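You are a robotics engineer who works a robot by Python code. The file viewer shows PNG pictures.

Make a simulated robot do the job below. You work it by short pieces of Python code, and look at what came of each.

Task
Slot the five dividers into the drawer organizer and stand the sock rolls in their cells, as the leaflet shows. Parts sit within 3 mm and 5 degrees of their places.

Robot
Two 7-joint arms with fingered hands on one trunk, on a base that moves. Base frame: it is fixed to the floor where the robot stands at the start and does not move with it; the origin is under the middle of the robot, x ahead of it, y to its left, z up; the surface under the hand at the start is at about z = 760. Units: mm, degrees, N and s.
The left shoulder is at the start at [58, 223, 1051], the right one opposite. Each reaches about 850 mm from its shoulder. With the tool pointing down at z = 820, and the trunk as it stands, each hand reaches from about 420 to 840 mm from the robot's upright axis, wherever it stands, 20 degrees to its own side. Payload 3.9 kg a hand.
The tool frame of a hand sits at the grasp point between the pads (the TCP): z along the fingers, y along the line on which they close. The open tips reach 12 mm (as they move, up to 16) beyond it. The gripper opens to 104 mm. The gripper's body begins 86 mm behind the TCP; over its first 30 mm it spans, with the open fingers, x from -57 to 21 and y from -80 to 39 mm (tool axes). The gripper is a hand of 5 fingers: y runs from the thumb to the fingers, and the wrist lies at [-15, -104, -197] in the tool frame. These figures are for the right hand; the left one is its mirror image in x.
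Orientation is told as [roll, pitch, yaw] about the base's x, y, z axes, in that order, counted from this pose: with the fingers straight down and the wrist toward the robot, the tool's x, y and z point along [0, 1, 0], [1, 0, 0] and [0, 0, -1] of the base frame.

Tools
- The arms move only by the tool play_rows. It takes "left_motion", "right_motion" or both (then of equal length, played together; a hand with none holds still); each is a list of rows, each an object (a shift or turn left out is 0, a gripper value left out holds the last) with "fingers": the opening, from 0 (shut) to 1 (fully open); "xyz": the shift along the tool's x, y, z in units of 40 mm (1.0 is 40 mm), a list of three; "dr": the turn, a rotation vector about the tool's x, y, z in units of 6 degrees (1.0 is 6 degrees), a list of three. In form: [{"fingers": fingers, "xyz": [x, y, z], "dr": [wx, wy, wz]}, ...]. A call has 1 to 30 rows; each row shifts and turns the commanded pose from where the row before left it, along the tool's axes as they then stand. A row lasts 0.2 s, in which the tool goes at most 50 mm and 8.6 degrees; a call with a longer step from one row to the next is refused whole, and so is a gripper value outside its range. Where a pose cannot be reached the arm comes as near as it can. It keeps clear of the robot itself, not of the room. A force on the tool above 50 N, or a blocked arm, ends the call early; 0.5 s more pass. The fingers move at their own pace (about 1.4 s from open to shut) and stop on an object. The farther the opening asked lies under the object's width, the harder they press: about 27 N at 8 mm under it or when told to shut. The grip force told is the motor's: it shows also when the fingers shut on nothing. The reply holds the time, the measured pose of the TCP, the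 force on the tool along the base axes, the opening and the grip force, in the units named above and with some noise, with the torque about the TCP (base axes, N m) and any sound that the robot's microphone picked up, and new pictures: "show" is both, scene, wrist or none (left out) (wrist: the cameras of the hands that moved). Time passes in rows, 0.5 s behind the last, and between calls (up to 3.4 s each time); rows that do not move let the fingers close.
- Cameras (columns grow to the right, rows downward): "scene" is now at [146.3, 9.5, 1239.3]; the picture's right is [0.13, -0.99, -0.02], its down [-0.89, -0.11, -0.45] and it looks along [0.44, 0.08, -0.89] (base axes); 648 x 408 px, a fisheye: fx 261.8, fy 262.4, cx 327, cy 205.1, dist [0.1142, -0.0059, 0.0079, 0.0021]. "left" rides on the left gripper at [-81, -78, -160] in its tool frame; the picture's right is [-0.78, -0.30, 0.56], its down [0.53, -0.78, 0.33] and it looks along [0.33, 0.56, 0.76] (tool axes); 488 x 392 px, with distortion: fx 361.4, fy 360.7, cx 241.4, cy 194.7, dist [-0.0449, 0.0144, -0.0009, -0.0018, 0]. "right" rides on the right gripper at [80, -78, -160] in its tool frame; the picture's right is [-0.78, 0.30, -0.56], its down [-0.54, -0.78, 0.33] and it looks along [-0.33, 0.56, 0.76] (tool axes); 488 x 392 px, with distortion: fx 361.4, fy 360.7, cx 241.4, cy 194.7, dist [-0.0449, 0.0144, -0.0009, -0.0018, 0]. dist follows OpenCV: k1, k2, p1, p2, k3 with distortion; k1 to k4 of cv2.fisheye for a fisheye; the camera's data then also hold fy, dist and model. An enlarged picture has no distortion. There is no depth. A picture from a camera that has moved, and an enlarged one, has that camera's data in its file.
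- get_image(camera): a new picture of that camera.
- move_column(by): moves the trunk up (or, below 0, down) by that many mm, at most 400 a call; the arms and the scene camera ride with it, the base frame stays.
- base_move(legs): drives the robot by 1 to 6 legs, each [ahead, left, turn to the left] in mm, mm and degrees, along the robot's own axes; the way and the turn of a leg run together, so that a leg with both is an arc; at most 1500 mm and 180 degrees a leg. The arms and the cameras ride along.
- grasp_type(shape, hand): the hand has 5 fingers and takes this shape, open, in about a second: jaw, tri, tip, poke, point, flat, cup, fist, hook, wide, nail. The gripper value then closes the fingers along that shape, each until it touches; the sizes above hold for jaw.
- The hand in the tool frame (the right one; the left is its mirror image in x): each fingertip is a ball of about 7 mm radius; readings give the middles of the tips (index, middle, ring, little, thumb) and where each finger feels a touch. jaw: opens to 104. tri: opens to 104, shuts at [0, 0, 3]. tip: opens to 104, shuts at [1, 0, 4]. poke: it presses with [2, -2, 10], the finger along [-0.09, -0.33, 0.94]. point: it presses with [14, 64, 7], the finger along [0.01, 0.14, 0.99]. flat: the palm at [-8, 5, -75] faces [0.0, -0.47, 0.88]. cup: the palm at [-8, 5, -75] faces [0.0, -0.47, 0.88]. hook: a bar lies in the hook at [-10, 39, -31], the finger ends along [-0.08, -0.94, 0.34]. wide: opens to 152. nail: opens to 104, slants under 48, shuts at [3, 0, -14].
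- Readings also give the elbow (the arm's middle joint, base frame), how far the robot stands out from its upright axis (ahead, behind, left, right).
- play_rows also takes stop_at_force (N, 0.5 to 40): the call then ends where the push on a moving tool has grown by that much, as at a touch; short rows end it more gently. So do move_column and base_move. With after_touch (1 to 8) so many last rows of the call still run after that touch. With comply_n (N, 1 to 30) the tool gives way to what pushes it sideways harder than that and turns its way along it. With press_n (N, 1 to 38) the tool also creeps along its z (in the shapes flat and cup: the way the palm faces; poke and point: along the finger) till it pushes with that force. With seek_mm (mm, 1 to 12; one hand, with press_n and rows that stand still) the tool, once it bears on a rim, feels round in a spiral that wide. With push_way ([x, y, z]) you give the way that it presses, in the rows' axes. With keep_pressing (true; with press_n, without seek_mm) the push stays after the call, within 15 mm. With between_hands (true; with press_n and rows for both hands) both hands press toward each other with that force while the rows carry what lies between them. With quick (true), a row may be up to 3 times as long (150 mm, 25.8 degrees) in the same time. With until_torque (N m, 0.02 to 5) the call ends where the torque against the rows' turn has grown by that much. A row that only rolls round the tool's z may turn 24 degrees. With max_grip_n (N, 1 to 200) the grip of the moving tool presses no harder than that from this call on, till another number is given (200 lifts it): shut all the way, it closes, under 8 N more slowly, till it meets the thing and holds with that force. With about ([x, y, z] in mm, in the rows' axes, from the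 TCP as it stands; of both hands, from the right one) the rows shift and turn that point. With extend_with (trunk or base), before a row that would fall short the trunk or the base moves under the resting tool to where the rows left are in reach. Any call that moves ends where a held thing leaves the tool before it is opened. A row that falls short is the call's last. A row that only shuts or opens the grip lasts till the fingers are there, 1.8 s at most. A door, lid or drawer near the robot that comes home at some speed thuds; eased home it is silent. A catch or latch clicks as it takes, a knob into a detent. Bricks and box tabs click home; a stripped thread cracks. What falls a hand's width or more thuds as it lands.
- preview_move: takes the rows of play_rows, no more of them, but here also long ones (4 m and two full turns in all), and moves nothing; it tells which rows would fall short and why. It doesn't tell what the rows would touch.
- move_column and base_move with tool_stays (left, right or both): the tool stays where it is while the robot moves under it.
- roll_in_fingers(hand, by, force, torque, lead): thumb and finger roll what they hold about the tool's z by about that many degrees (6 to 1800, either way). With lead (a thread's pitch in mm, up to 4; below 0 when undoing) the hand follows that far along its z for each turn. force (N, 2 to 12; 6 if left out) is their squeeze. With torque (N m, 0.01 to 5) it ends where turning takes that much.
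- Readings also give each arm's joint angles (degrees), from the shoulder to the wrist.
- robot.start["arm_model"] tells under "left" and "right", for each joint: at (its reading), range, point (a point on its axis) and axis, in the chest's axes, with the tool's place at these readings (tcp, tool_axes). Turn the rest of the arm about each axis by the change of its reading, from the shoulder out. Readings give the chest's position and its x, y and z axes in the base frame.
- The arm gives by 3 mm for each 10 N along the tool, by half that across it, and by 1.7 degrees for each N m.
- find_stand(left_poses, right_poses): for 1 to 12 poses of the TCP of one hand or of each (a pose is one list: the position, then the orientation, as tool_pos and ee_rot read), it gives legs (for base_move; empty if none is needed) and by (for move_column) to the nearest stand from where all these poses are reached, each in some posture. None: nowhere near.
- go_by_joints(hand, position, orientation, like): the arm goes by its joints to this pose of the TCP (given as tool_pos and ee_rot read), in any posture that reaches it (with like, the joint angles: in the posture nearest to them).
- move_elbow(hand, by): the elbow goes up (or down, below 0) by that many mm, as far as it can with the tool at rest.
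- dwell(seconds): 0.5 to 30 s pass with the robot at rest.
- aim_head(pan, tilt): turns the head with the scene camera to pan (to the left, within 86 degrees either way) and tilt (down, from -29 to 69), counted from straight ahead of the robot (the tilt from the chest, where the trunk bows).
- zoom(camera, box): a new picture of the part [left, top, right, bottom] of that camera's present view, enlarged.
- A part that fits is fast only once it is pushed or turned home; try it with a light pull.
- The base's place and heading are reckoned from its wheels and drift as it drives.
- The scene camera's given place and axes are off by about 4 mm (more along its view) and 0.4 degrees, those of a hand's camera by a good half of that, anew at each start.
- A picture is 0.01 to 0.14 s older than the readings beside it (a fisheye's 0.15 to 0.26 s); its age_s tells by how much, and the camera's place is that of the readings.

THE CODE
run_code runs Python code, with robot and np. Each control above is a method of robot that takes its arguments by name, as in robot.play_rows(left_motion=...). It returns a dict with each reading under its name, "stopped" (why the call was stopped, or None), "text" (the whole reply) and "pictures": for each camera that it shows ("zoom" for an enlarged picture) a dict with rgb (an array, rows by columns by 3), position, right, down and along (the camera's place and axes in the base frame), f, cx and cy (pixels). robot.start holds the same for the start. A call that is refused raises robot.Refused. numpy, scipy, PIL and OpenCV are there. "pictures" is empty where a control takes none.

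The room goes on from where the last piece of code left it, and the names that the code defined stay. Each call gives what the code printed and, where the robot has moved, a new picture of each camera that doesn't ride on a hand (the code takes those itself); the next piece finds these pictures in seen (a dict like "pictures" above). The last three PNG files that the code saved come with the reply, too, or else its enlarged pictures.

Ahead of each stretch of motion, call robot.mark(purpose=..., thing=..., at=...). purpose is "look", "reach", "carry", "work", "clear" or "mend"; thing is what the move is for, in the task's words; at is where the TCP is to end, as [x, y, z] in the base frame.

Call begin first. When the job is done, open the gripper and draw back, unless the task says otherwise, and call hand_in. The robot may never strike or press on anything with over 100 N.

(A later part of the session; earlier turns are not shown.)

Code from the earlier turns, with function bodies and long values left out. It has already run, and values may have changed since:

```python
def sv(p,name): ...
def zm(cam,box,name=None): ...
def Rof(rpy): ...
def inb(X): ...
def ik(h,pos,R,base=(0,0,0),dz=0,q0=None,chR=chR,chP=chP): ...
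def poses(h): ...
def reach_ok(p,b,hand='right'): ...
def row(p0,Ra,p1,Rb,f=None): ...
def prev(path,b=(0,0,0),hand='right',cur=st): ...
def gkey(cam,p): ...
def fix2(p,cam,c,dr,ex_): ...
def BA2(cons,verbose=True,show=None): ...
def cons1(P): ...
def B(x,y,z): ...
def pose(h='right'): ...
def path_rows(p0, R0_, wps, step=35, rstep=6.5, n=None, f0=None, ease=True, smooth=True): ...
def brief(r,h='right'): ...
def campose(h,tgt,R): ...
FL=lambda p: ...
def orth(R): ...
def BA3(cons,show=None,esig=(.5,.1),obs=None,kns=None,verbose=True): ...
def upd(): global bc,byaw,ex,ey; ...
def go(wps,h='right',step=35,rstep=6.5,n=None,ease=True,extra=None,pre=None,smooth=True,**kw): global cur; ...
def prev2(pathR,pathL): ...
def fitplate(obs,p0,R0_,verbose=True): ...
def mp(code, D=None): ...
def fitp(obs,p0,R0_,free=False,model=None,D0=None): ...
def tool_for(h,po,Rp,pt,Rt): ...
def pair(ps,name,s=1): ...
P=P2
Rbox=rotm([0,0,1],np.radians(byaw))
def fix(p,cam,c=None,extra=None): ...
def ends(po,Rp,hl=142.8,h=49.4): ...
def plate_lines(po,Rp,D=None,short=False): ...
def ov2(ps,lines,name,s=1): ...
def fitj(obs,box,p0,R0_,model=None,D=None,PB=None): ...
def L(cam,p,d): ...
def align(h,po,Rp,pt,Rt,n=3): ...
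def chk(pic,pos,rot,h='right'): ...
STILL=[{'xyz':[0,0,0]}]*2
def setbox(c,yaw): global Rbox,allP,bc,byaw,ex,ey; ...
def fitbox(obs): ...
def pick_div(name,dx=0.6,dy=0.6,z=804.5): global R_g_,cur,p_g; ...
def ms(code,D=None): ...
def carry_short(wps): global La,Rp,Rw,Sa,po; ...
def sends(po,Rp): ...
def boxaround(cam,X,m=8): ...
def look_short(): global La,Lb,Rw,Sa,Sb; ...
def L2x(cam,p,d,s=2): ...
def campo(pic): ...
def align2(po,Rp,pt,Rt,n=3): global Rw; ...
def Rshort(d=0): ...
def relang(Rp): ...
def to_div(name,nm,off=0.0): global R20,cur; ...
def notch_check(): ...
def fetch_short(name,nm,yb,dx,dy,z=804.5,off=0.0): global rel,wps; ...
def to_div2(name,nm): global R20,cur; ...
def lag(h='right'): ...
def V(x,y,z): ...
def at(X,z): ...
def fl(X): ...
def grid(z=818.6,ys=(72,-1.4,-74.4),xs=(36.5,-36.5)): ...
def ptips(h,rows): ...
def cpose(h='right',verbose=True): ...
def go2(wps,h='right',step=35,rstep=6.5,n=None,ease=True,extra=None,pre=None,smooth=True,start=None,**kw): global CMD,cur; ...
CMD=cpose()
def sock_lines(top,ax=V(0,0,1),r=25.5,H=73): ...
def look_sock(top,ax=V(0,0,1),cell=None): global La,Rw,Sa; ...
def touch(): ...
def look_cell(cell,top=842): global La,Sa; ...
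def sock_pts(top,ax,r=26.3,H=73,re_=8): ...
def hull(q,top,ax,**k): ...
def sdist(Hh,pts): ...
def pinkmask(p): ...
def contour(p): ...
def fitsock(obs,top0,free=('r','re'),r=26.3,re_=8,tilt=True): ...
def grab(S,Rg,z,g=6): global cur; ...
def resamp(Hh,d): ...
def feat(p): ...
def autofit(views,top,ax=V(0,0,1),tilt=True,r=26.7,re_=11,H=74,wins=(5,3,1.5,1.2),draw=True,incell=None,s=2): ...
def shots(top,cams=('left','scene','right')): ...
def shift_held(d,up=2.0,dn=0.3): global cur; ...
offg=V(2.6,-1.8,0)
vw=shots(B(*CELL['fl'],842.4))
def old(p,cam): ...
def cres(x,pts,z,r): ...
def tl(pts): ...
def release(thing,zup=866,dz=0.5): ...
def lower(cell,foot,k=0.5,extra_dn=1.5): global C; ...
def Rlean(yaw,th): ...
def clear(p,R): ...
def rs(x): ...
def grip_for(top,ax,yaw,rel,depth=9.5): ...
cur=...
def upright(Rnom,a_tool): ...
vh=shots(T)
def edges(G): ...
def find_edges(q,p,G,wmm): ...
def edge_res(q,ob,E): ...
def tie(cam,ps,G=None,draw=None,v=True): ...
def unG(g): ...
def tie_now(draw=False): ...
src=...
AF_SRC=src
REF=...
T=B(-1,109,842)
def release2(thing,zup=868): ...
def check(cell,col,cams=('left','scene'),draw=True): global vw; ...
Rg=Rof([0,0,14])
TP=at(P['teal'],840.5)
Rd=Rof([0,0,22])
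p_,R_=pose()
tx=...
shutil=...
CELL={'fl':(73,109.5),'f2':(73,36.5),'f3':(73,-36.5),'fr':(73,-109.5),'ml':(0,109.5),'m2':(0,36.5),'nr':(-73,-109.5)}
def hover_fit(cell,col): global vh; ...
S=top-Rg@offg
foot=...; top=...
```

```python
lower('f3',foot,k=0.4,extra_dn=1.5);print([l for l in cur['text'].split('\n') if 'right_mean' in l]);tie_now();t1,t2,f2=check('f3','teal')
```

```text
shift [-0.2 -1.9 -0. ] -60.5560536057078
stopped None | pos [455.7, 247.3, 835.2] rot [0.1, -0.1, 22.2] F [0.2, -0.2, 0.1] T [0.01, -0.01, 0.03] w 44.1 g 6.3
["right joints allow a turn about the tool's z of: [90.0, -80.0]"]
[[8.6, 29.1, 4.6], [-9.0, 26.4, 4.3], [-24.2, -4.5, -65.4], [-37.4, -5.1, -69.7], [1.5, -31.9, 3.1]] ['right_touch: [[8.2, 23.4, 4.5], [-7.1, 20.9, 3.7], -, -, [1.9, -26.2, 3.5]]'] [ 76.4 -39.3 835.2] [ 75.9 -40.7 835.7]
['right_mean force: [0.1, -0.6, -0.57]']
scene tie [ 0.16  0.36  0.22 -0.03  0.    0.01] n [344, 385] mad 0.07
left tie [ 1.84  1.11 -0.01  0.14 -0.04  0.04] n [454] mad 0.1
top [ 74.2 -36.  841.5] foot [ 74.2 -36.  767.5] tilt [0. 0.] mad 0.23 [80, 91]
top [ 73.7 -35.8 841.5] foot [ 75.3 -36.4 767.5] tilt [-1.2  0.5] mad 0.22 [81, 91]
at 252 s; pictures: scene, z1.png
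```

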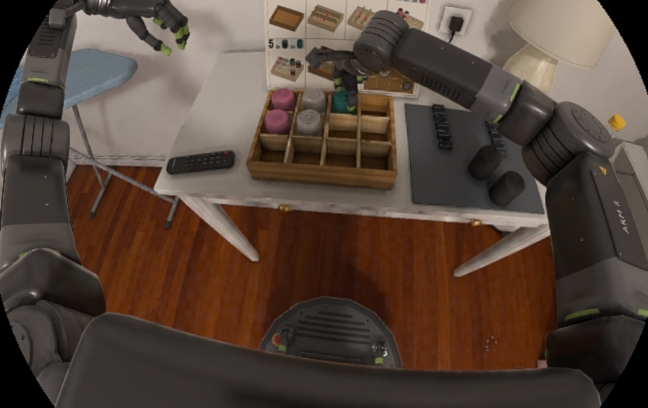

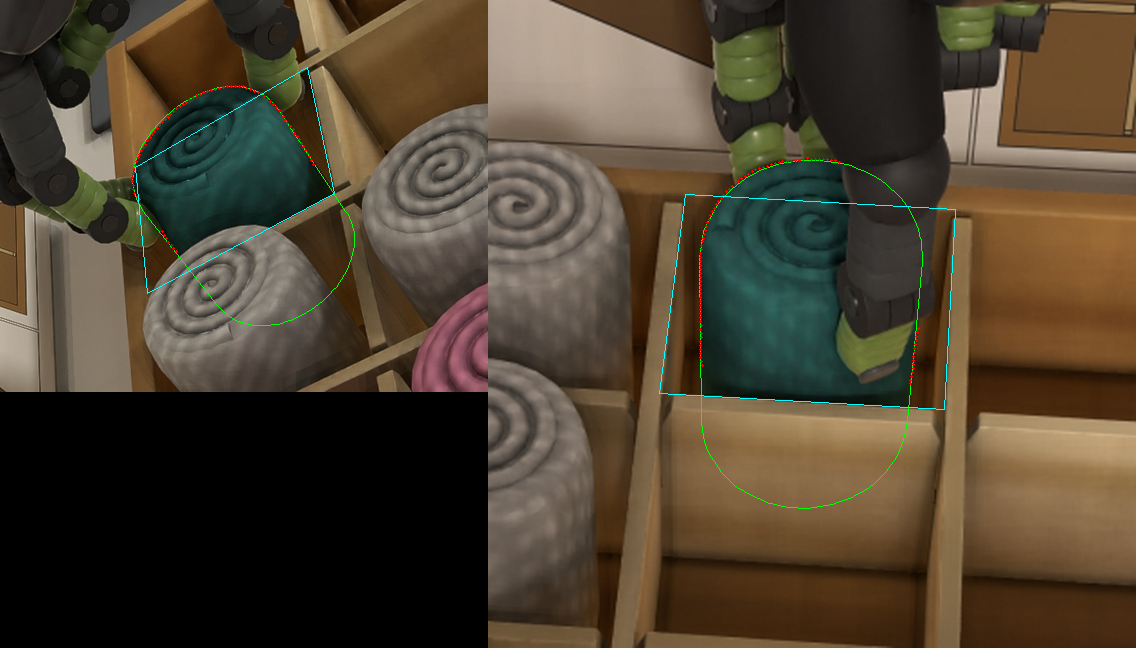

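```python
Rg=Rof([0,0,0]);TP=at(P['blackA'],840.4);Rd=Rof([0,0,15])
# yaw for blackA: the thumb must pass blackB (direction -146 deg)
for yaw in (-10,0,10):
    R=Rof([0,0,yaw]);print(yaw,(R.T@(P['blackB']-(TP-R@offg))).round(1))
Rg=Rof([0,0,-6]);S=TP-Rg@offg;p_,R_=pose()
tx=prev2([(at(p_,868),R_),(at(S,864),Rg),(at(S,831),Rg),(at(S,900),Rg),(B(*CELL['fr'],898),Rd),(B(*CELL['fr'],832),Rd)],[None]*6);print(tx.split('\n')[0])
if tx.startswith('every'):
    p,R=pose();d=Rbox@V(-1.8,-0.3,0)
    cur=robot.play_rows(right_motion=[row(p,R,p+V(0,0,1.5)+0.5*d,R),row(p,R,p+0.5*d-V(0,0,1.5),R)]);brief(cur)
    release2('teal sock roll',zup=864)
    robot.mark(purpose='reach',thing='black sock roll',at=fl(at(S,831)))
    go2([(V(425,160,877),Rof([0,0,15]),0.64),(V(352,-45,874),Rof([0,0,-4]),0.64),(at(S,864),Rg,0.64)],start=CMD,step=38,extra=STILL[:1])
    tie_now();check('f3','teal');shutil.copy('z1.png','z2.png')
    vg=shots(TP,('scene','right'));top,foot=autofit(vg,TP,tilt=False,wins=(3,2,1.5,1.2),refv=REF['black']);print(top.round(1))
```

```text
-10 [-49.4 -55.9   2.4]
0 [-39.3 -64.1   2.4]
10 [-27.8 -70.4   2.4]
every row is in reach
stopped None | pos [454.2, 246.9, 834.3] rot [0.1, -0.1, 22.2] F [0.2, 0.0, 0.7] T [-0.02, 0.01, 0.04] w 43.6 g 6.4
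["right joints allow a turn about the tool's z of: [90.0, -80.0]"]
stopped None | pos [453.0, 246.6, 863.3] rot [0.1, -0.1, 22.2] F [-0.5, -0.4, -0.5] T [-0.01, -0.02, 0.0] w 65.9 g 0.2
["right joints allow a turn about the tool's z of: [90.0, -80.0]"]
stopped None | pos [340.3, -78.7, 863.9] rot [0.2, 0.0, -5.8] F [-0.3, 0.0, -0.8] T [-0.01, 0.0, 0.01] w 65.9 g 0.1
["right joints allow a turn about the tool's z of: [120.0, -210.0]"]
scene tie [-0.09  0.23  0.12 -0.02 -0.02  0.01] n [353, 393] mad 0.07
left tie [ 0.67  0.15 -1.27  0.04  0.08 -0.  ] n [479] mad 0.11
top [ 72.  -37.3 841.7] foot [ 72.  -37.3 767.7] tilt [0. 0.] mad 0.21 [89, 141]
top [ 71.9 -37.2 841.7] foot [ 72.3 -37.4 767.7] tilt [-0.3  0.1] mad 0.21 [89, 141]
top [ -50.  -360.4  840.4] foot [ -50.  -360.4  766.4] tilt [0. 0.] mad 0.13 [195, 196]
[337.8 -77.  840.4]
at 258 s; pictures: scene, z2.png, z1.png
```

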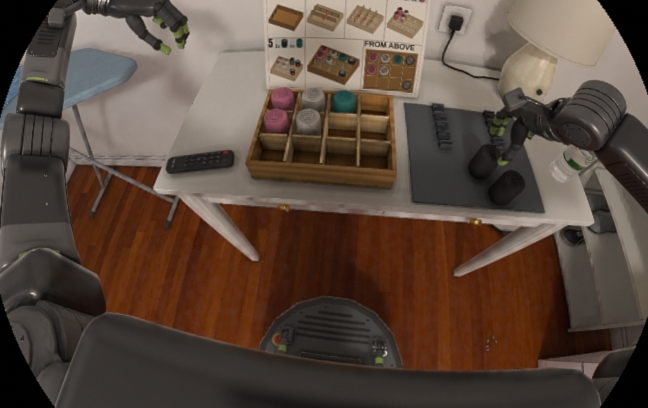

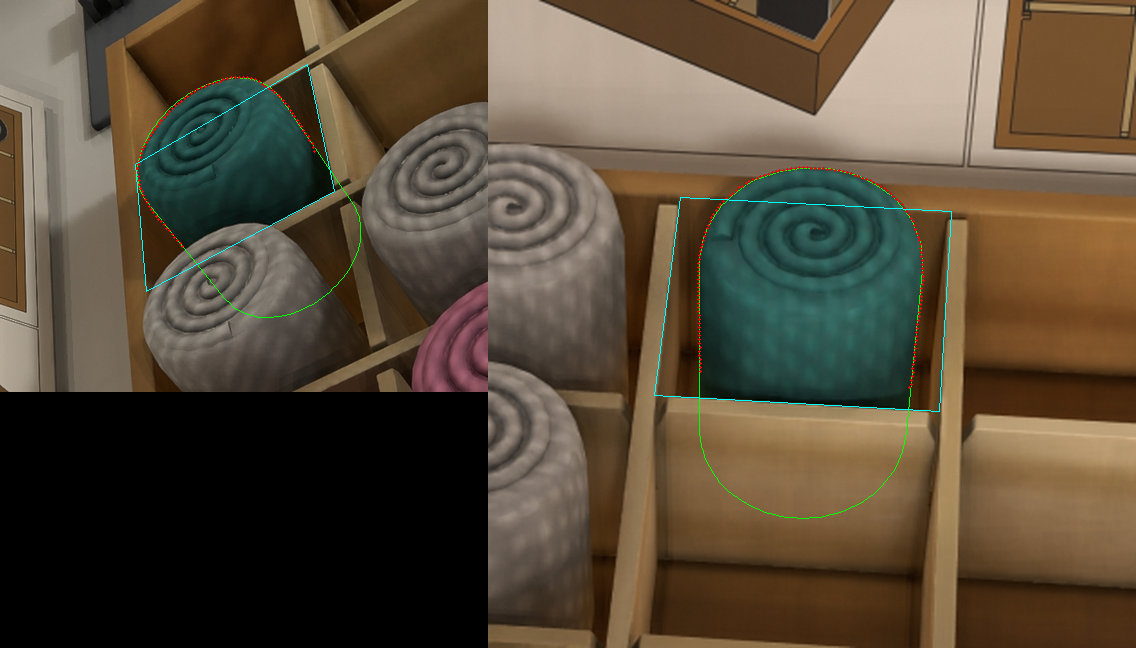

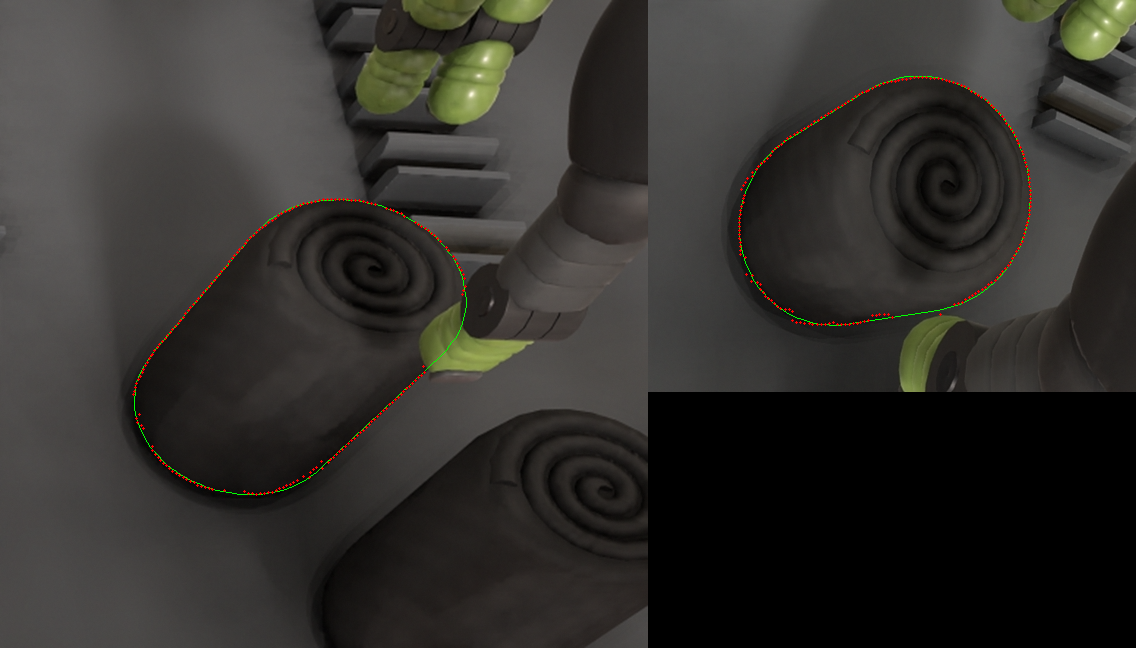

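```python
S=top-Rg@offg
if grab(S,Rg,831):
    off=V(3.5,-1.8,0);C=B(*CELL['fr'],0)-Rd@off
    robot.mark(purpose='carry',thing='black sock roll',at=fl(at(C,834)))
    go2([(at(S,866),Rg),(V(365,-15,898),Rof([0,0,0])),(V(435,135,902),Rof([0,0,12])),(at(C,896),Rd)],step=36,extra=STILL)
    print(cur['right_fingertips'],touch())
    top,foot=hover_fit('fr','black')
```

```text
stopped None | pos [341.0, -79.5, 830.5] rot [-0.2, -0.1, -5.8] F [0.2, -0.2, 0.2] T [-0.02, 0.01, 0.02] w 65.9 g 0.1
["right joints allow a turn about the tool's z of: [120.0, -210.0]"]
stopped None | pos [341.3, -79.3, 831.0] rot [-0.2, -0.1, -5.8] F [0.4, 0.0, -0.9] T [-0.01, 0.02, -0.01] w 44.4 g 5.8
["right joints allow a turn about the tool's z of: [120.0, -210.0]"]
[[8.7, 29.0, 4.9], [-8.1, 27.3, 4.8], [-25.3, -7.0, -59.6], [-36.2, -8.0, -65.9], [0.1, -31.9, 2.4]] ['right_touch: [[7.8, 24.2, 3.4], [-6.6, 21.5, 3.7], -, -, [0.2, -26.4, 3.2]]']
stopped None | pos [458.2, 176.0, 893.2] rot [-0.2, 0.3, 14.8] F [-0.3, 0.8, -1.4] T [0.01, 0.03, -0.03] w 44.1 g 5.8
["right joints allow a turn about the tool's z of: [100.0, -90.0]"]
[[8.7, 29.0, 4.9], [-9.4, 27.3, 4.3], [-24.7, -5.0, -64.4], [-36.7, -5.3, -71.0], [0.1, -31.9, 2.4]] ['right_touch: [[7.9, 24.0, 4.1], [-6.7, 21.8, 4.5], -, -, [-0.7, -25.6, 2.9]]']
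scene tie [ 0.15  0.68  0.14 -0.03 -0.01  0.01] n [350, 372] mad 0.08
left tie [ 0.52  0.36 -0.83  0.12  0.1  -0.05] n [489] mad 0.11
top [  76.5 -109.6  900.8] foot [  75.7 -111.5  826.8] tilt [0.5 1.5] mad 0.18 [160, 204]
tcp [  77.1 -110.6  893.2] top in tool [ 1.1 -0.4 -7.6] foot in tool [-0.3 -1.1 66.4]
cmd [456.7 173.8 895.7] [-0.04  0.2  15.01] meas-cmd [ 1.5  2.2 -2.5] n 30 res 0.76
at 264 s; pictures: scene, z1.png
```

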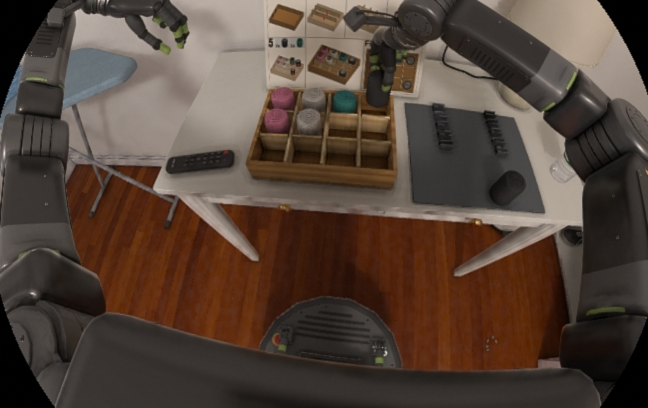

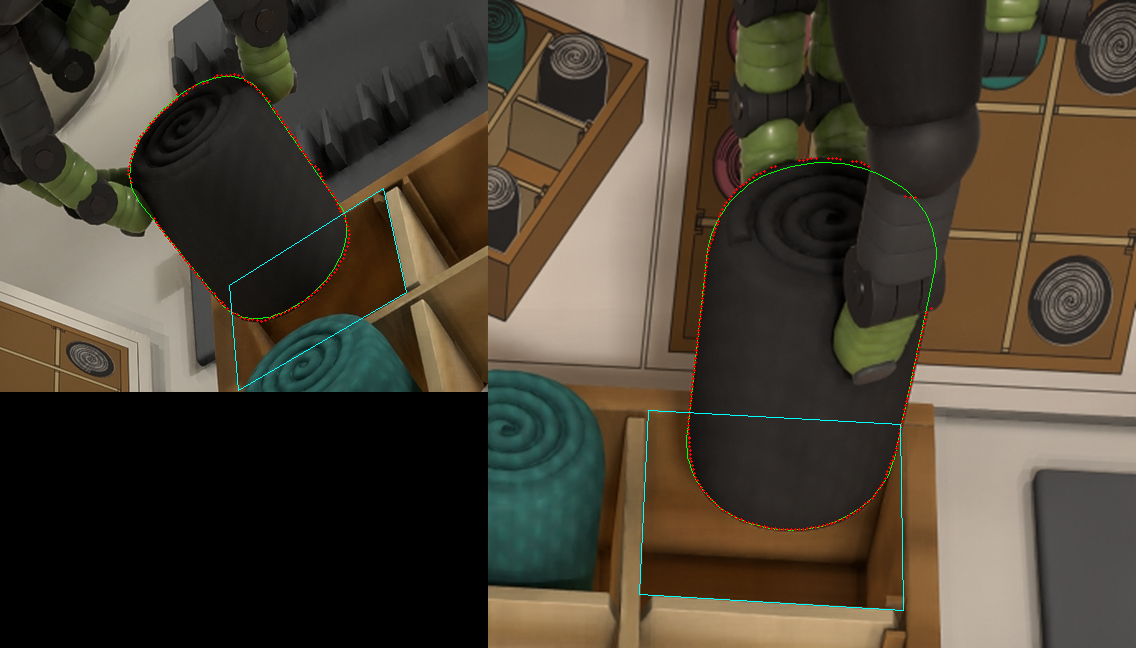

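```python
lower('fr',foot,k=0.3,extra_dn=1.5);print([l for l in cur['text'].split('\n') if 'right_mean' in l]);tie_now();t1,t2,f2=check('fr','black')
```

```text
shift [-1.8  3.5 -0. ] -60.771152297294634
stopped None | pos [452.1, 177.0, 834.2] rot [-0.2, 0.2, 14.8] F [1.6, -0.6, 1.8] T [0.0, 0.0, 0.0] w 44.6 g 5.4
["right joints allow a turn about the tool's z of: [110.0, -100.0]"]
[[9.3, 27.8, 3.9], [-8.1, 26.9, 3.8], [-24.7, -5.0, -64.4], [-36.7, -5.3, -71.0], [0.1, -31.9, 2.4]] ['right_touch: [[7.6, 23.9, 4.2], [-6.0, 22.6, 4.5], -, -, [0.5, -27.3, 3.0]]'] [  71.  -109.5  834.2] [  73.9 -109.3  834.9]
['right_mean force: [-0.45, -0.78, 1.22]']
scene tie [ 0.23  0.35  0.12 -0.02 -0.    0.  ] n [346, 374] mad 0.08
left tie [ 0.42  0.41 -0.94  0.11  0.09 -0.05] n [474] mad 0.11
top [  70.7 -107.3  841.6] foot [  70.7 -107.3  767.6] tilt [0. 0.] mad 0.33 [70, 98]
top [  71.1 -107.2  841.6] foot [  70.  -107.5  767.6] tilt [0.8 0.3] mad 0.33 [71, 97]
at 267 s; pictures: scene, z1.png
```

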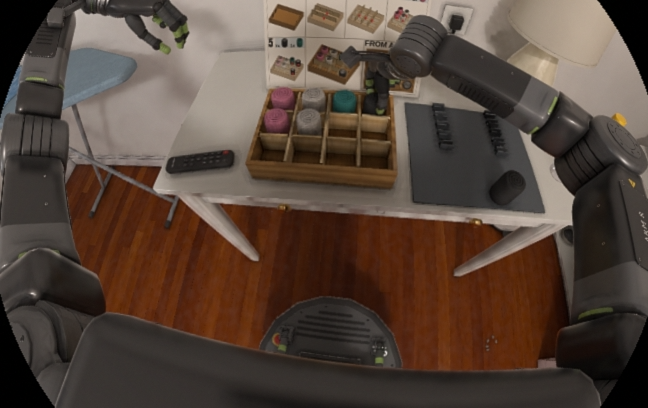

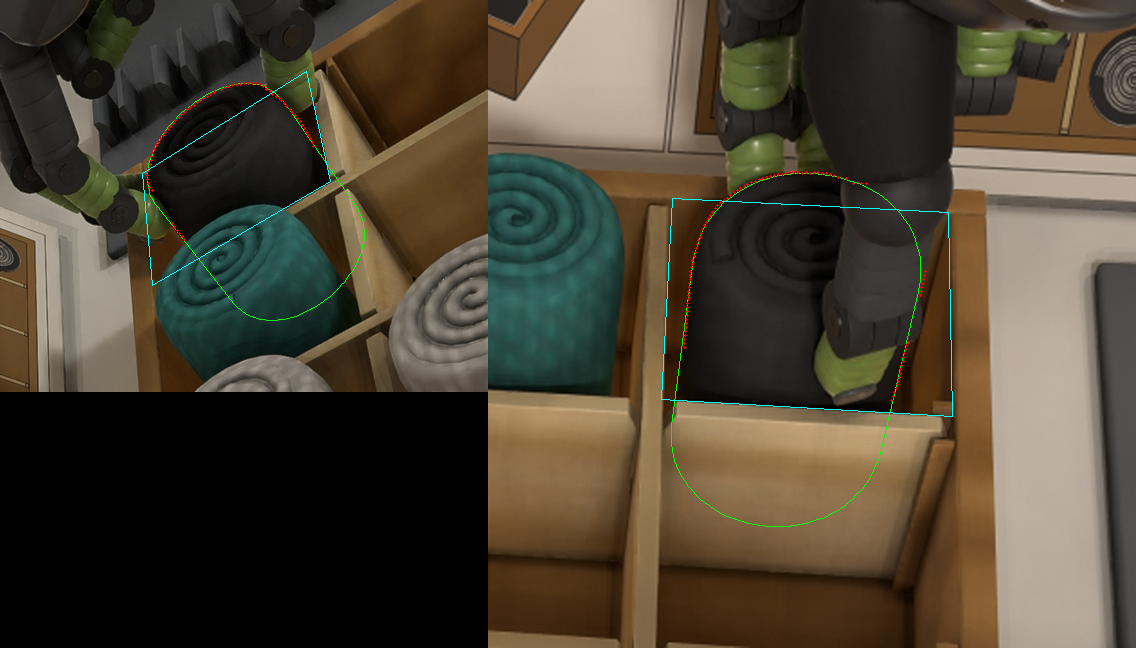

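```python
shift_held((2.5,-2.2),up=3.0,dn=-0.5);print([l for l in cur['text'].split('\n') if 'right_mean' in l]);tie_now();t1,t2,f2=check('fr','black')
```

```text
stopped None | pos [457.1, 174.8, 833.3] rot [-0.1, 0.2, 14.6] F [0.5, -1.6, 2.2] T [0.02, 0.0, 0.01] w 44.6 g 5.7
["right joints allow a turn about the tool's z of: [110.0, -90.0]"]
[[9.3, 27.8, 3.9], [-8.1, 26.9, 3.8], [-24.7, -5.0, -64.4], [-36.7, -5.3, -71.0], [0.1, -31.9, 2.4]] [  75.9 -111.8  833.3]
['right_mean force: [0.33, -0.97, 1.69]']
scene tie [ 0.11  0.31  0.13 -0.02 -0.01  0.  ] n [347, 373] mad 0.08
left tie [ 0.44  0.43 -0.84  0.11  0.1  -0.04] n [476] mad 0.12
top [  74.  -109.7  841.3] foot [  74.  -109.7  767.3] tilt [0. 0.] mad 0.27 [70, 100]
top [  74.7 -109.6  841.5] foot [  72.5 -109.9  767.5] tilt [1.7 0.2] mad 0.26 [68, 100]
at 269 s; pictures: scene, z1.png
```

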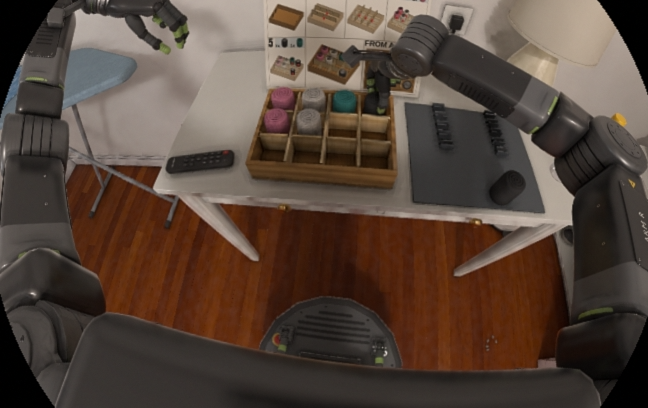

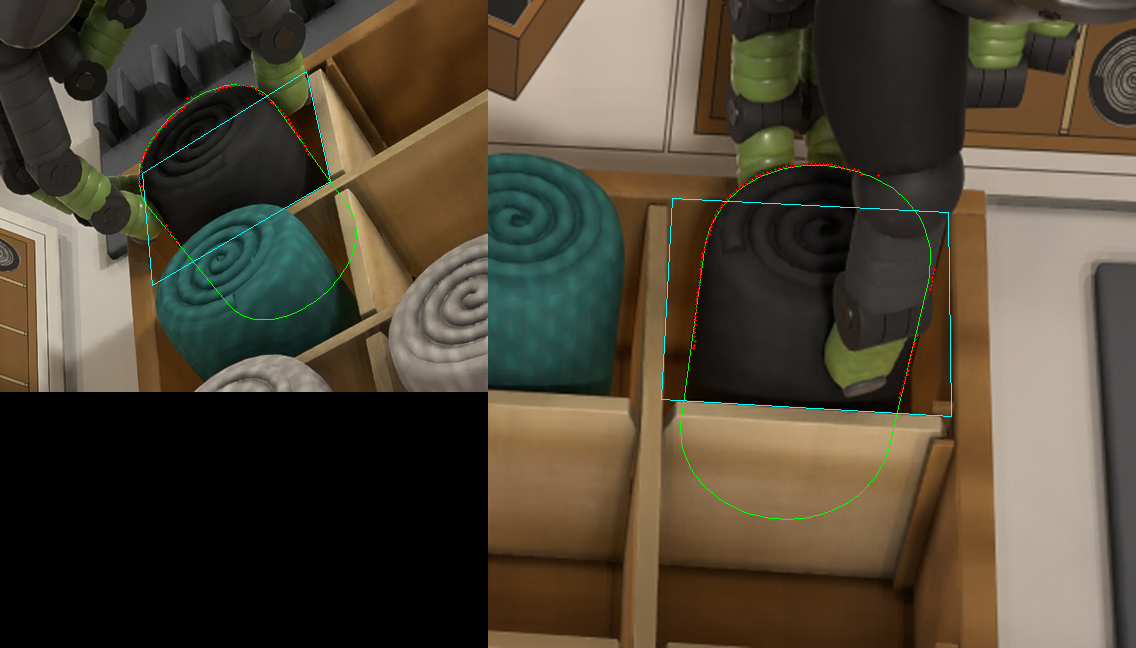

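```python
Rg=Rof([0,0,0]);TP=V(276,-119.5,840.4);Rd=Rof([0,0,14]);S=TP-Rg@offg;p_,R_=pose()
tx=prev2([(at(p_,868),R_),(at(S,864),Rg),(at(S,831),Rg),(at(S,900),Rg),(B(*CELL['nr'],898),Rd),(B(*CELL['nr'],832),Rd)],[None]*6);print(tx.split('\n')[0])
if tx.startswith('every'):
    release2('black sock roll',zup=864)
    robot.mark(purpose='reach',thing='second black sock roll',at=fl(at(S,831)))
    go2([(V(415,105,876),Rof([0,0,11]),0.64),(V(298,-88,873),Rof([0,0,1]),0.64),(at(S,864),Rg,0.64)],start=CMD,step=38,extra=STILL[:1])
    tie_now();check('fr','black');shutil.copy('z1.png','z2.png')
    vg=shots(TP,('scene','right'));top,foot=autofit(vg,TP,tilt=False,wins=(3,2,1.5,1.2),refv=REF['black']);print(top.round(1))
```

```text
every row is in reach
stopped None | pos [458.9, 176.8, 863.4] rot [-0.1, 0.2, 14.8] F [0.3, 1.0, -0.2] T [0.01, 0.02, 0.0] w 66.6 g 0.0
["right joints allow a turn about the tool's z of: [100.0, -90.0]"]
stopped None | pos [279.3, -121.2, 861.8] rot [-0.1, -0.2, 0.0] F [0.2, -0.1, 0.1] T [-0.02, 0.01, 0.02] w 66.9 g 0.0
["right joints allow a turn about the tool's z of: [120.0, -210.0]"]
scene tie [-0.44  0.05  0.35 -0.01 -0.03  0.  ] n [353, 381] mad 0.07
left tie [ 1.29  0.61  0.3  -0.05  0.06  0.02] n [488] mad 0.12
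top [  73.8 -109.9  841.6] foot [  73.8 -109.9  767.6] tilt [0. 0.] mad 0.21 [75, 138]
top [  73.6 -109.7  841.6] foot [  74.3 -110.3  767.6] tilt [-0.6  0.4] mad 0.2 [77, 138]
top [-111.9 -402.4  839.2] foot [-111.9 -402.4  765.2] tilt [0. 0.] mad 0.27 [230, 198]
[ 277.1 -120.6  839.2]
at 274 s; pictures: scene, z2.png, z1.png
```

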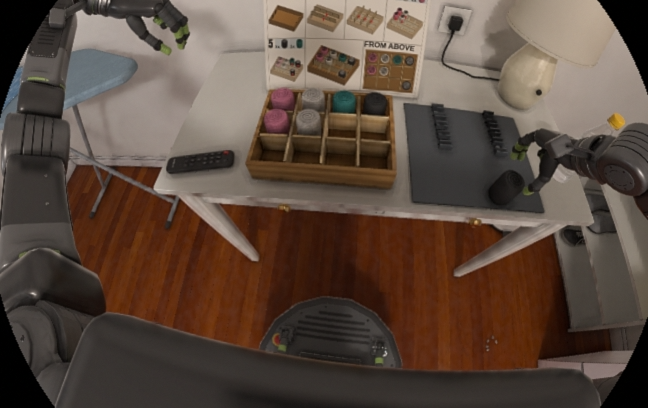

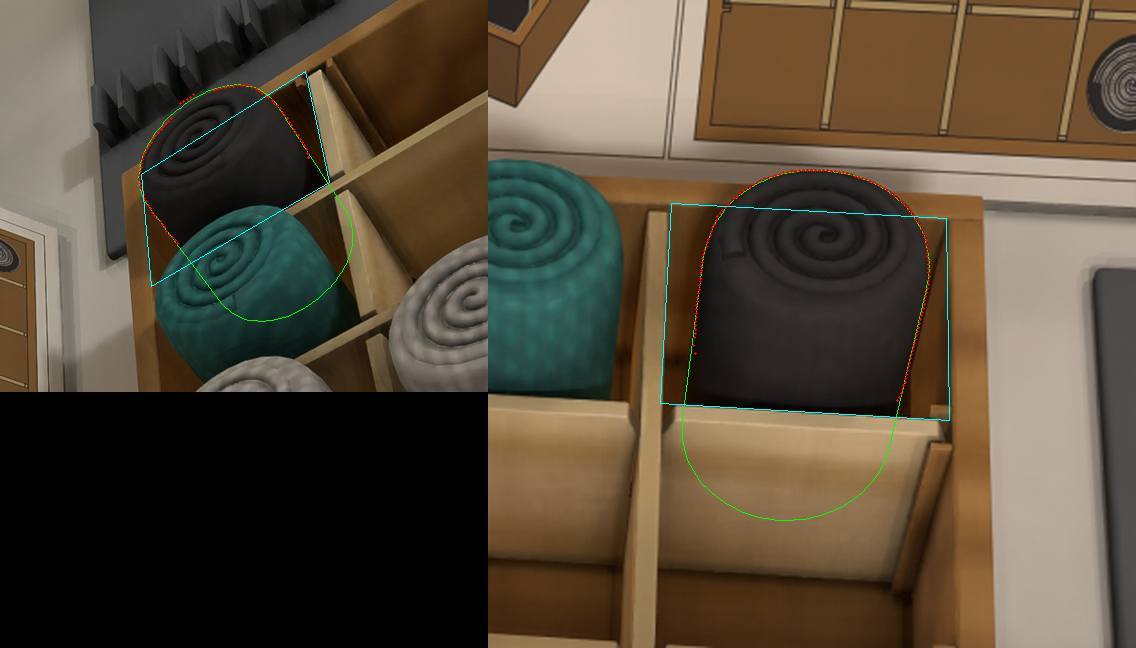

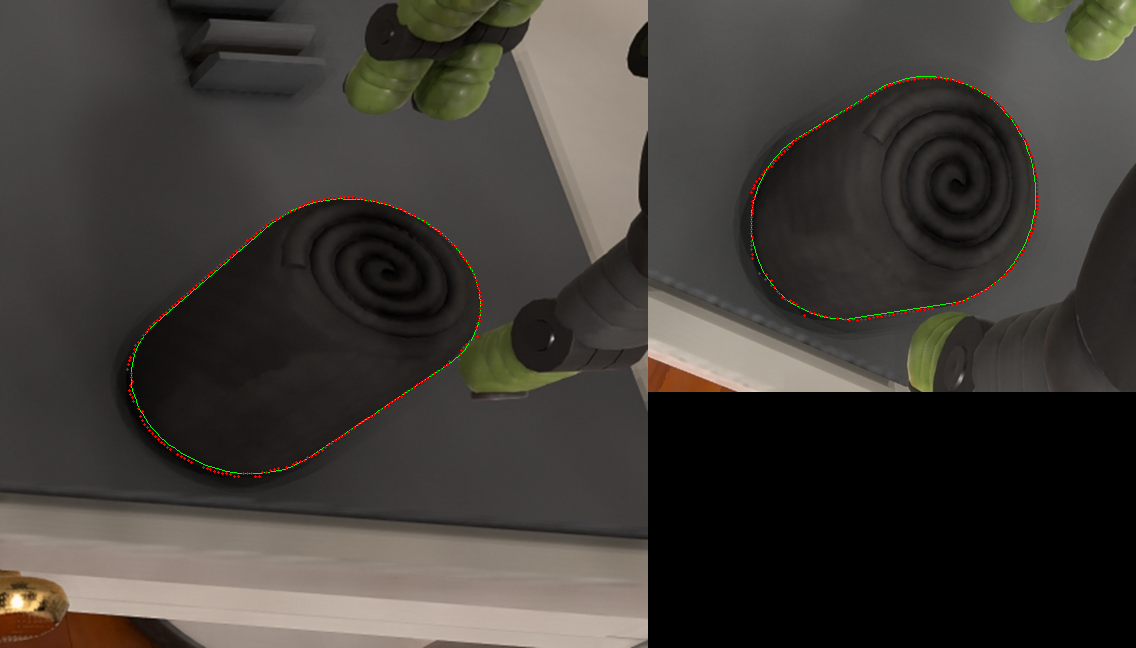

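```python
S=top-Rg@offg
if grab(S,Rg,831):
    off=V(3.0,-1.8,0);C=B(*CELL['nr'],0)-Rd@off
    robot.mark(purpose='carry',thing='second black sock roll',at=fl(at(C,834)))
    go2([(at(S,856),Rg),(V(286,-60,890),Rof([0,0,3])),(V(305,120,903),Rof([0,0,12])),(at(C,896),Rd)],step=36,extra=STILL)
    print(cur['right_fingertips'],touch())
    p_,R_=pose();T=p_+R_@V(3,-2,-8);vh=shots(T,('scene','right'));tie_now();tie('right',[zm('right',[0,0,330,392])],draw='z2.png')
    top,foot=autofit(vh,T,draw='nr',wins=(4,2.5,1.5,1.2),refv=REF['black'])
    print('tcp',inb(p_),'top in tool',(R_.T@(top-p_)).round(1),'foot in tool',(R_.T@(foot-p_)).round(1));cpose()
    sv(robot.get_image(camera='left')['pictures']['left'],'z3.png')
```

```text
stopped None | pos [278.2, -122.7, 830.7] rot [-0.1, -0.2, 0.0] F [-0.2, 0.3, 0.1] T [-0.02, 0.0, 0.01] w 66.9 g 0.0
["right joints allow a turn about the tool's z of: [120.0, -210.0]"]
stopped None | pos [278.2, -122.8, 830.8] rot [-0.1, -0.2, 0.0] F [-0.2, 0.7, 0.4] T [-0.03, 0.0, 0.02] w 44.0 g 6.1
["right joints allow a turn about the tool's z of: [120.0, -210.0]"]
[[9.6, 28.7, 3.9], [-9.3, 25.5, 3.4], [-25.0, -6.2, -60.0], [-36.6, -7.8, -64.6], [-0.2, -32.5, 2.9]] ['right_touch: [[7.7, 23.6, 4.2], [-5.7, 21.1, 3.3], -, -, [1.2, -25.8, 3.3]]']
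stopped None | pos [310.2, 172.8, 896.6] rot [-0.1, 0.2, 14.1] F [-0.3, -0.7, -0.1] T [-0.05, -0.02, -0.05] w 42.6 g 5.8
["right joints allow a turn about the tool's z of: [140.0, -220.0]"]
[[9.6, 28.7, 3.9], [-9.3, 25.5, 3.4], [-24.7, -3.7, -66.0], [-37.0, -4.4, -69.3], [0.2, -31.3, 3.0]] ['right_touch: [[7.9, 23.9, 6.0], [-7.5, 21.7, 4.3], -, -, [1.0, -25.7, 2.9]]']
scene tie [ 0.19  0.27  0.04 -0.01 -0.01  0.03] n [352, 299] mad 0.08
left tie [ 0.16  0.23 -0.05  0.08  0.14  0.05] n [493] mad 0.11
right tie [ 1.54 -0.11 -0.22 -0.03  0.06  0.02] n [317] mad 0.06
top [ -71.1 -106.8  903.3] foot [ -72.7 -109.1  829.4] tilt [1.2 1.9] mad 0.24 [203, 191]
tcp [ -71.  -109.9  896.6] top in tool [ 3.1  0.6 -6.8] foot in tool [ 1.2 -1.2 67.2]
cmd [310.2 170.3 896. ] [-0.03 -0.06 13.98] meas-cmd [0.  2.5 0.6] n 30 res 0.73
at 280 s; pictures: scene, z2.png, z1.png, z3.png
```

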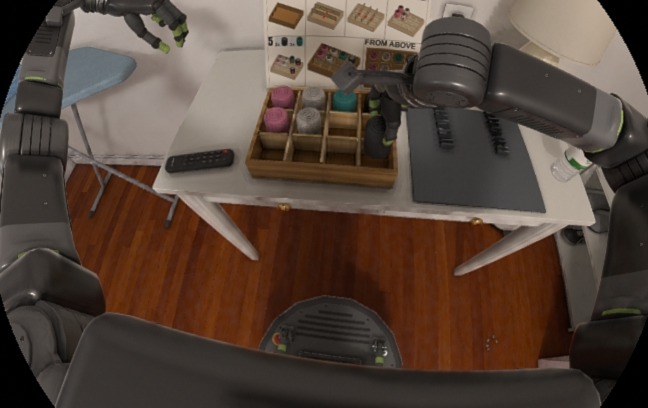

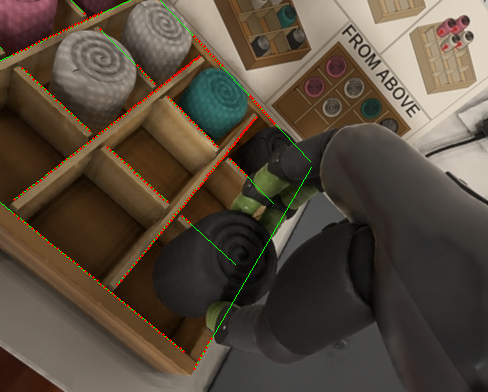

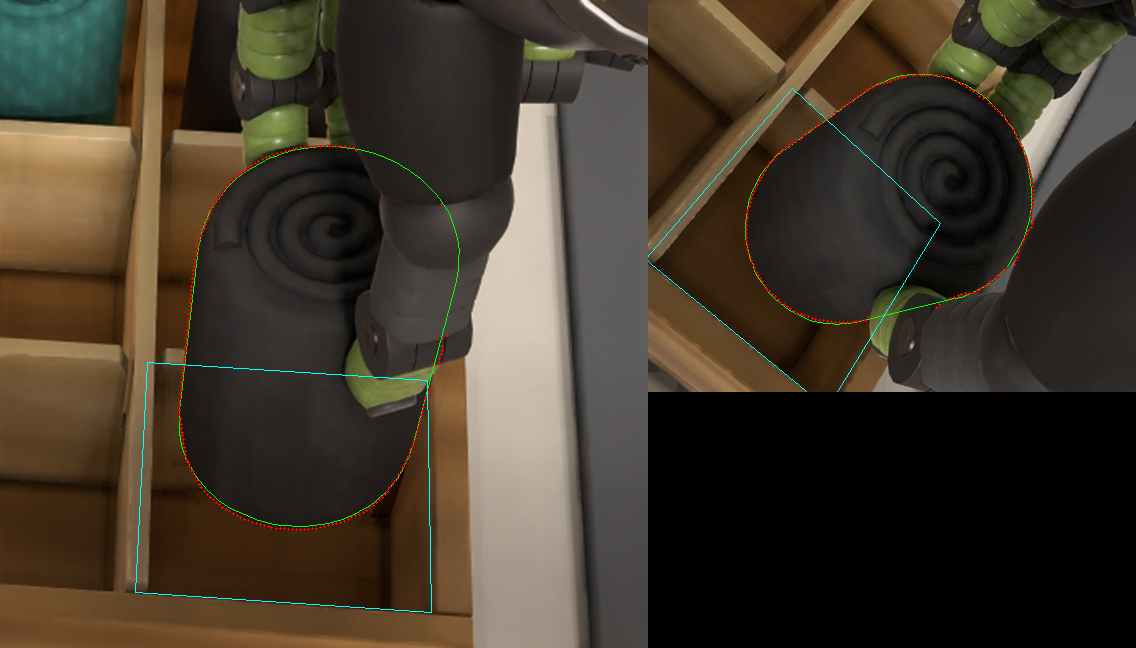

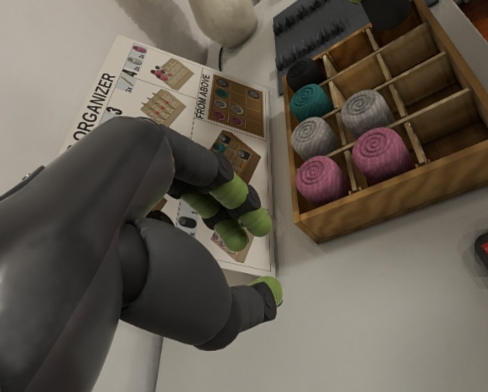

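```python
lower('nr',0.85*foot+0.15*at(top,foot[2]),k=0.5,extra_dn=1.5);print([l for l in cur['text'].split('\n') if 'right_mean' in l]);tie_now();tie('right',[zm('right',[0,0,330,392])]);t1,t2,f2=check('nr','black',cams=('left','scene','right'))
```

```text
shift [-0.6  0.6 -0. ] -60.283642263585875
stopped None | pos [309.0, 172.5, 835.2] rot [-0.1, 0.1, 14.1] F [1.2, -0.3, -1.0] T [0.02, -0.05, 0.02] w 42.3 g 5.7
["right joints allow a turn about the tool's z of: [110.0, -220.0]"]
[[9.6, 28.7, 3.9], [-9.3, 25.5, 3.4], [-24.7, -3.7, -66.0], [-37.0, -4.4, -69.3], [-0.2, -31.8, 3.0]] ['right_touch: [[7.7, 24.2, 3.6], [-6.4, 21.0, 3.8], -, -, [1.3, -25.4, 2.4]]'] [ -72.2 -110.2  835.2] [ -71.6 -111.9  835.7]
['right_mean force: [-0.13, 0.28, -0.35]']
scene tie [ 0.03  0.13  0.07 -0.02 -0.02  0.02] n [352, 296] mad 0.09
left tie [ 0.29  0.37 -0.19  0.06  0.13  0.05] n [485] mad 0.1
right tie [ 0.11 -0.01  0.07 -0.13  0.05 -0.18] n [264] mad 0.08
top [ -74.  -107.8  842.2] foot [ -74.  -107.8  768.2] tilt [0. 0.] mad 0.3 [98, 76, 116]
top [ -73.8 -108.   842.2] foot [ -74.3 -107.3  768.2] tilt [ 0.4 -0.5] mad 0.32 [98, 77, 117]
at 283 s; pictures: scene, z1.png
```

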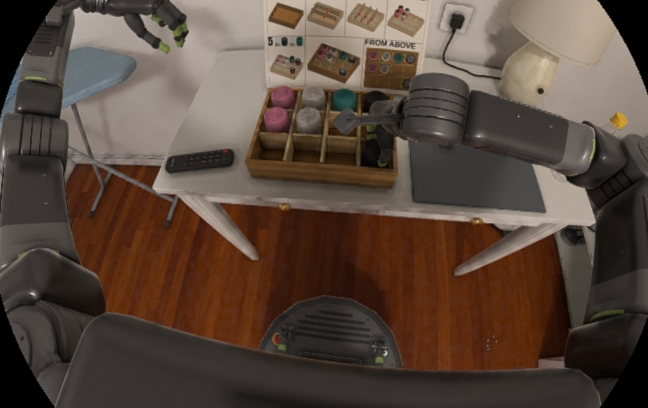

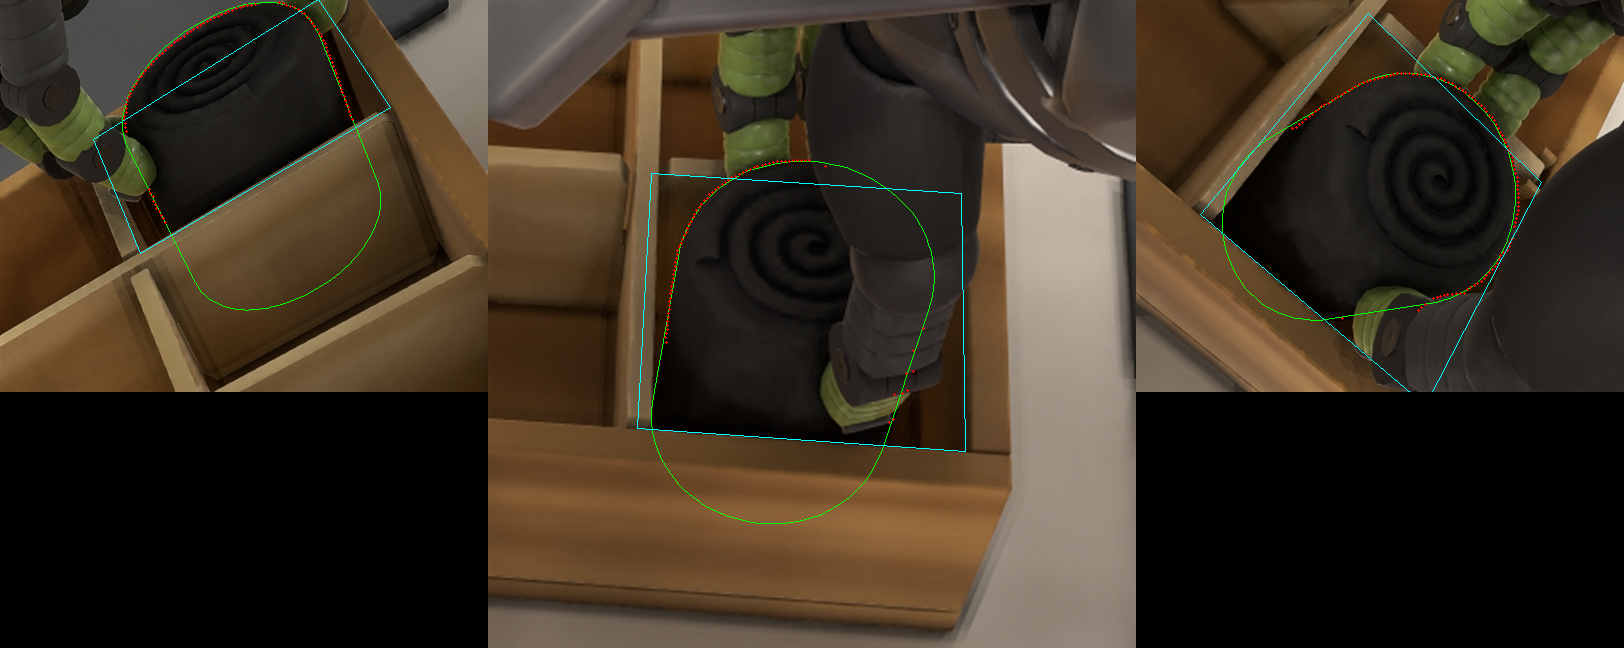

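```python
p,R=pose();d=Rbox@V(0.7,-1.3,0)
cur=robot.play_rows(right_motion=[row(p,R,p+d-V(0,0,0.6),R)]);brief(cur)
p,R=cpose('right',False);p1=p+V(0,0,2.5)
robot.mark(purpose='clear',thing='second black sock roll',at=fl(p+V(-15,-25,95)))
go2([(at(p,868),R,0.64),(p+V(-15,-25,95),R,0.64)],start=(p1,R),n=6,pre=[{'fingers':0.52},row(p,R,p1,R,0.58)],extra=STILL)
tie_now();tie('right',[zm('right',[0,0,330,392])],draw='z2.png')
COL={'fl':'pink','f2':'grey','f3':'teal','fr':'black','ml':'pink','m2':'grey','nr':'black'}
RES={}
for c_,col in COL.items():
    print(c_,col,CELL[c_]);t1,t2,f2=check(c_,col,draw=(c_=='nr'));RES[c_]=inb(t1)[:2]-CELL[c_]
print({k:(v.round(1),round(float(np.linalg.norm(v)),1)) for k,v in RES.items()})
```

```text
stopped None | pos [309.2, 170.2, 834.2] rot [-0.1, 0.2, 14.1] F [-0.6, -0.2, -0.5] T [-0.02, -0.01, 0.03] w 42.1 g 6.1
["right joints allow a turn about the tool's z of: [110.0, -220.0]"]
stopped None | pos [295.7, 145.8, 928.5] rot [-0.1, 0.2, 14.1] F [-0.6, 0.5, 0.2] T [0.02, 0.01, 0.0] w 68.2 g 0.0
["right joints allow a turn about the tool's z of: [140.0, -220.0]"]
scene tie [-0.54  0.07  0.27 -0.01 -0.04  0.01] n [352, 357] mad 0.07
left tie [ 0.15  0.4  -0.08  0.08  0.13  0.05] n [490] mad 0.11
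right tie [3.42 0.24 1.94 0.17 0.55 0.03] n [291] mad 0.13
fl pink (73, 109.5)
top [ 73.8 108.6 842.2] foot [ 73.8 108.6 768.2] tilt [0. 0.] mad 0.17 [99, 128]
top [ 74.2 108.5 842.3] foot [ 72.9 109.  768.3] tilt [ 1.  -0.4] mad 0.16 [99, 130]
f2 grey (73, 36.5)
top [ 75.   35.4 842.2] foot [ 75.   35.4 768.2] tilt [0. 0.] mad 0.24 [94, 136]
top [ 75.   35.2 842.2] foot [ 75.1  35.8 768.2] tilt [-0.1 -0.5] mad 0.24 [96, 137]
f3 teal (73, -36.5)
top [ 71.9 -37.2 841.9] foot [ 71.9 -37.2 767.9] tilt [0. 0.] mad 0.21 [88, 140]
top [ 72.  -37.1 841.9] foot [ 71.9 -37.5 767.9] tilt [0.  0.3] mad 0.15 [89, 140]
fr black (73, -109.5)
top [  73.8 -109.8  841.6] foot [  73.8 -109.8  767.6] tilt [0. 0.] mad 0.17 [80, 114]
top [  73.6 -109.7  841.6] foot [  74.2 -109.7  767.6] tilt [-0.5 -0. ] mad 0.16 [79, 113]
ml pink (0, 109.5)
top [-1.000e-01  1.086e+02  8.423e+02] foot [-1.000e-01  1.086e+02  7.683e+02] tilt [0. 0.] mad 0.18 [103, 135]
top [-2.000e-01  1.085e+02  8.423e+02] foot [3.000e-01 1.089e+02 7.683e+02] tilt [-0.4 -0.3] mad 0.19 [103, 136]
m2 grey (0, 36.5)
top [  2.3  36.7 842.2] foot [  2.3  36.7 768.2] tilt [0. 0.] mad 0.2 [99, 141]
top [  2.4  36.6 842.2] foot [  2.   36.9 768.2] tilt [ 0.3 -0.3] mad 0.22 [101, 141]
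nr black (-73, -109.5)
top [ -73.6 -110.3  841.5] foot [ -73.6 -110.3  767.5] tilt [0. 0.] mad 0.34 [107, 147]
top [ -73.7 -110.5  841.5] foot [ -73.3 -110.   767.5] tilt [-0.3 -0.4] mad 0.35 [104, 147]
{'fl': (array([ 0.8, -0.9]), 1.2), 'f2': (array([ 2. , -1.1]), 2.3), 'f3': (array([-1.1, -0.7]), 1.3), 'fr': (array([ 0.8, -0.3]), 0.9), 'ml': (array([-0.1, -0.9]), 0.9), 'm2': (array([2.3, 0.2]), 2.3), 'nr': (array([-0.6, -0.8]), 1.0)}
at 287 s; pictures: scene, z2.png, z1.png
```

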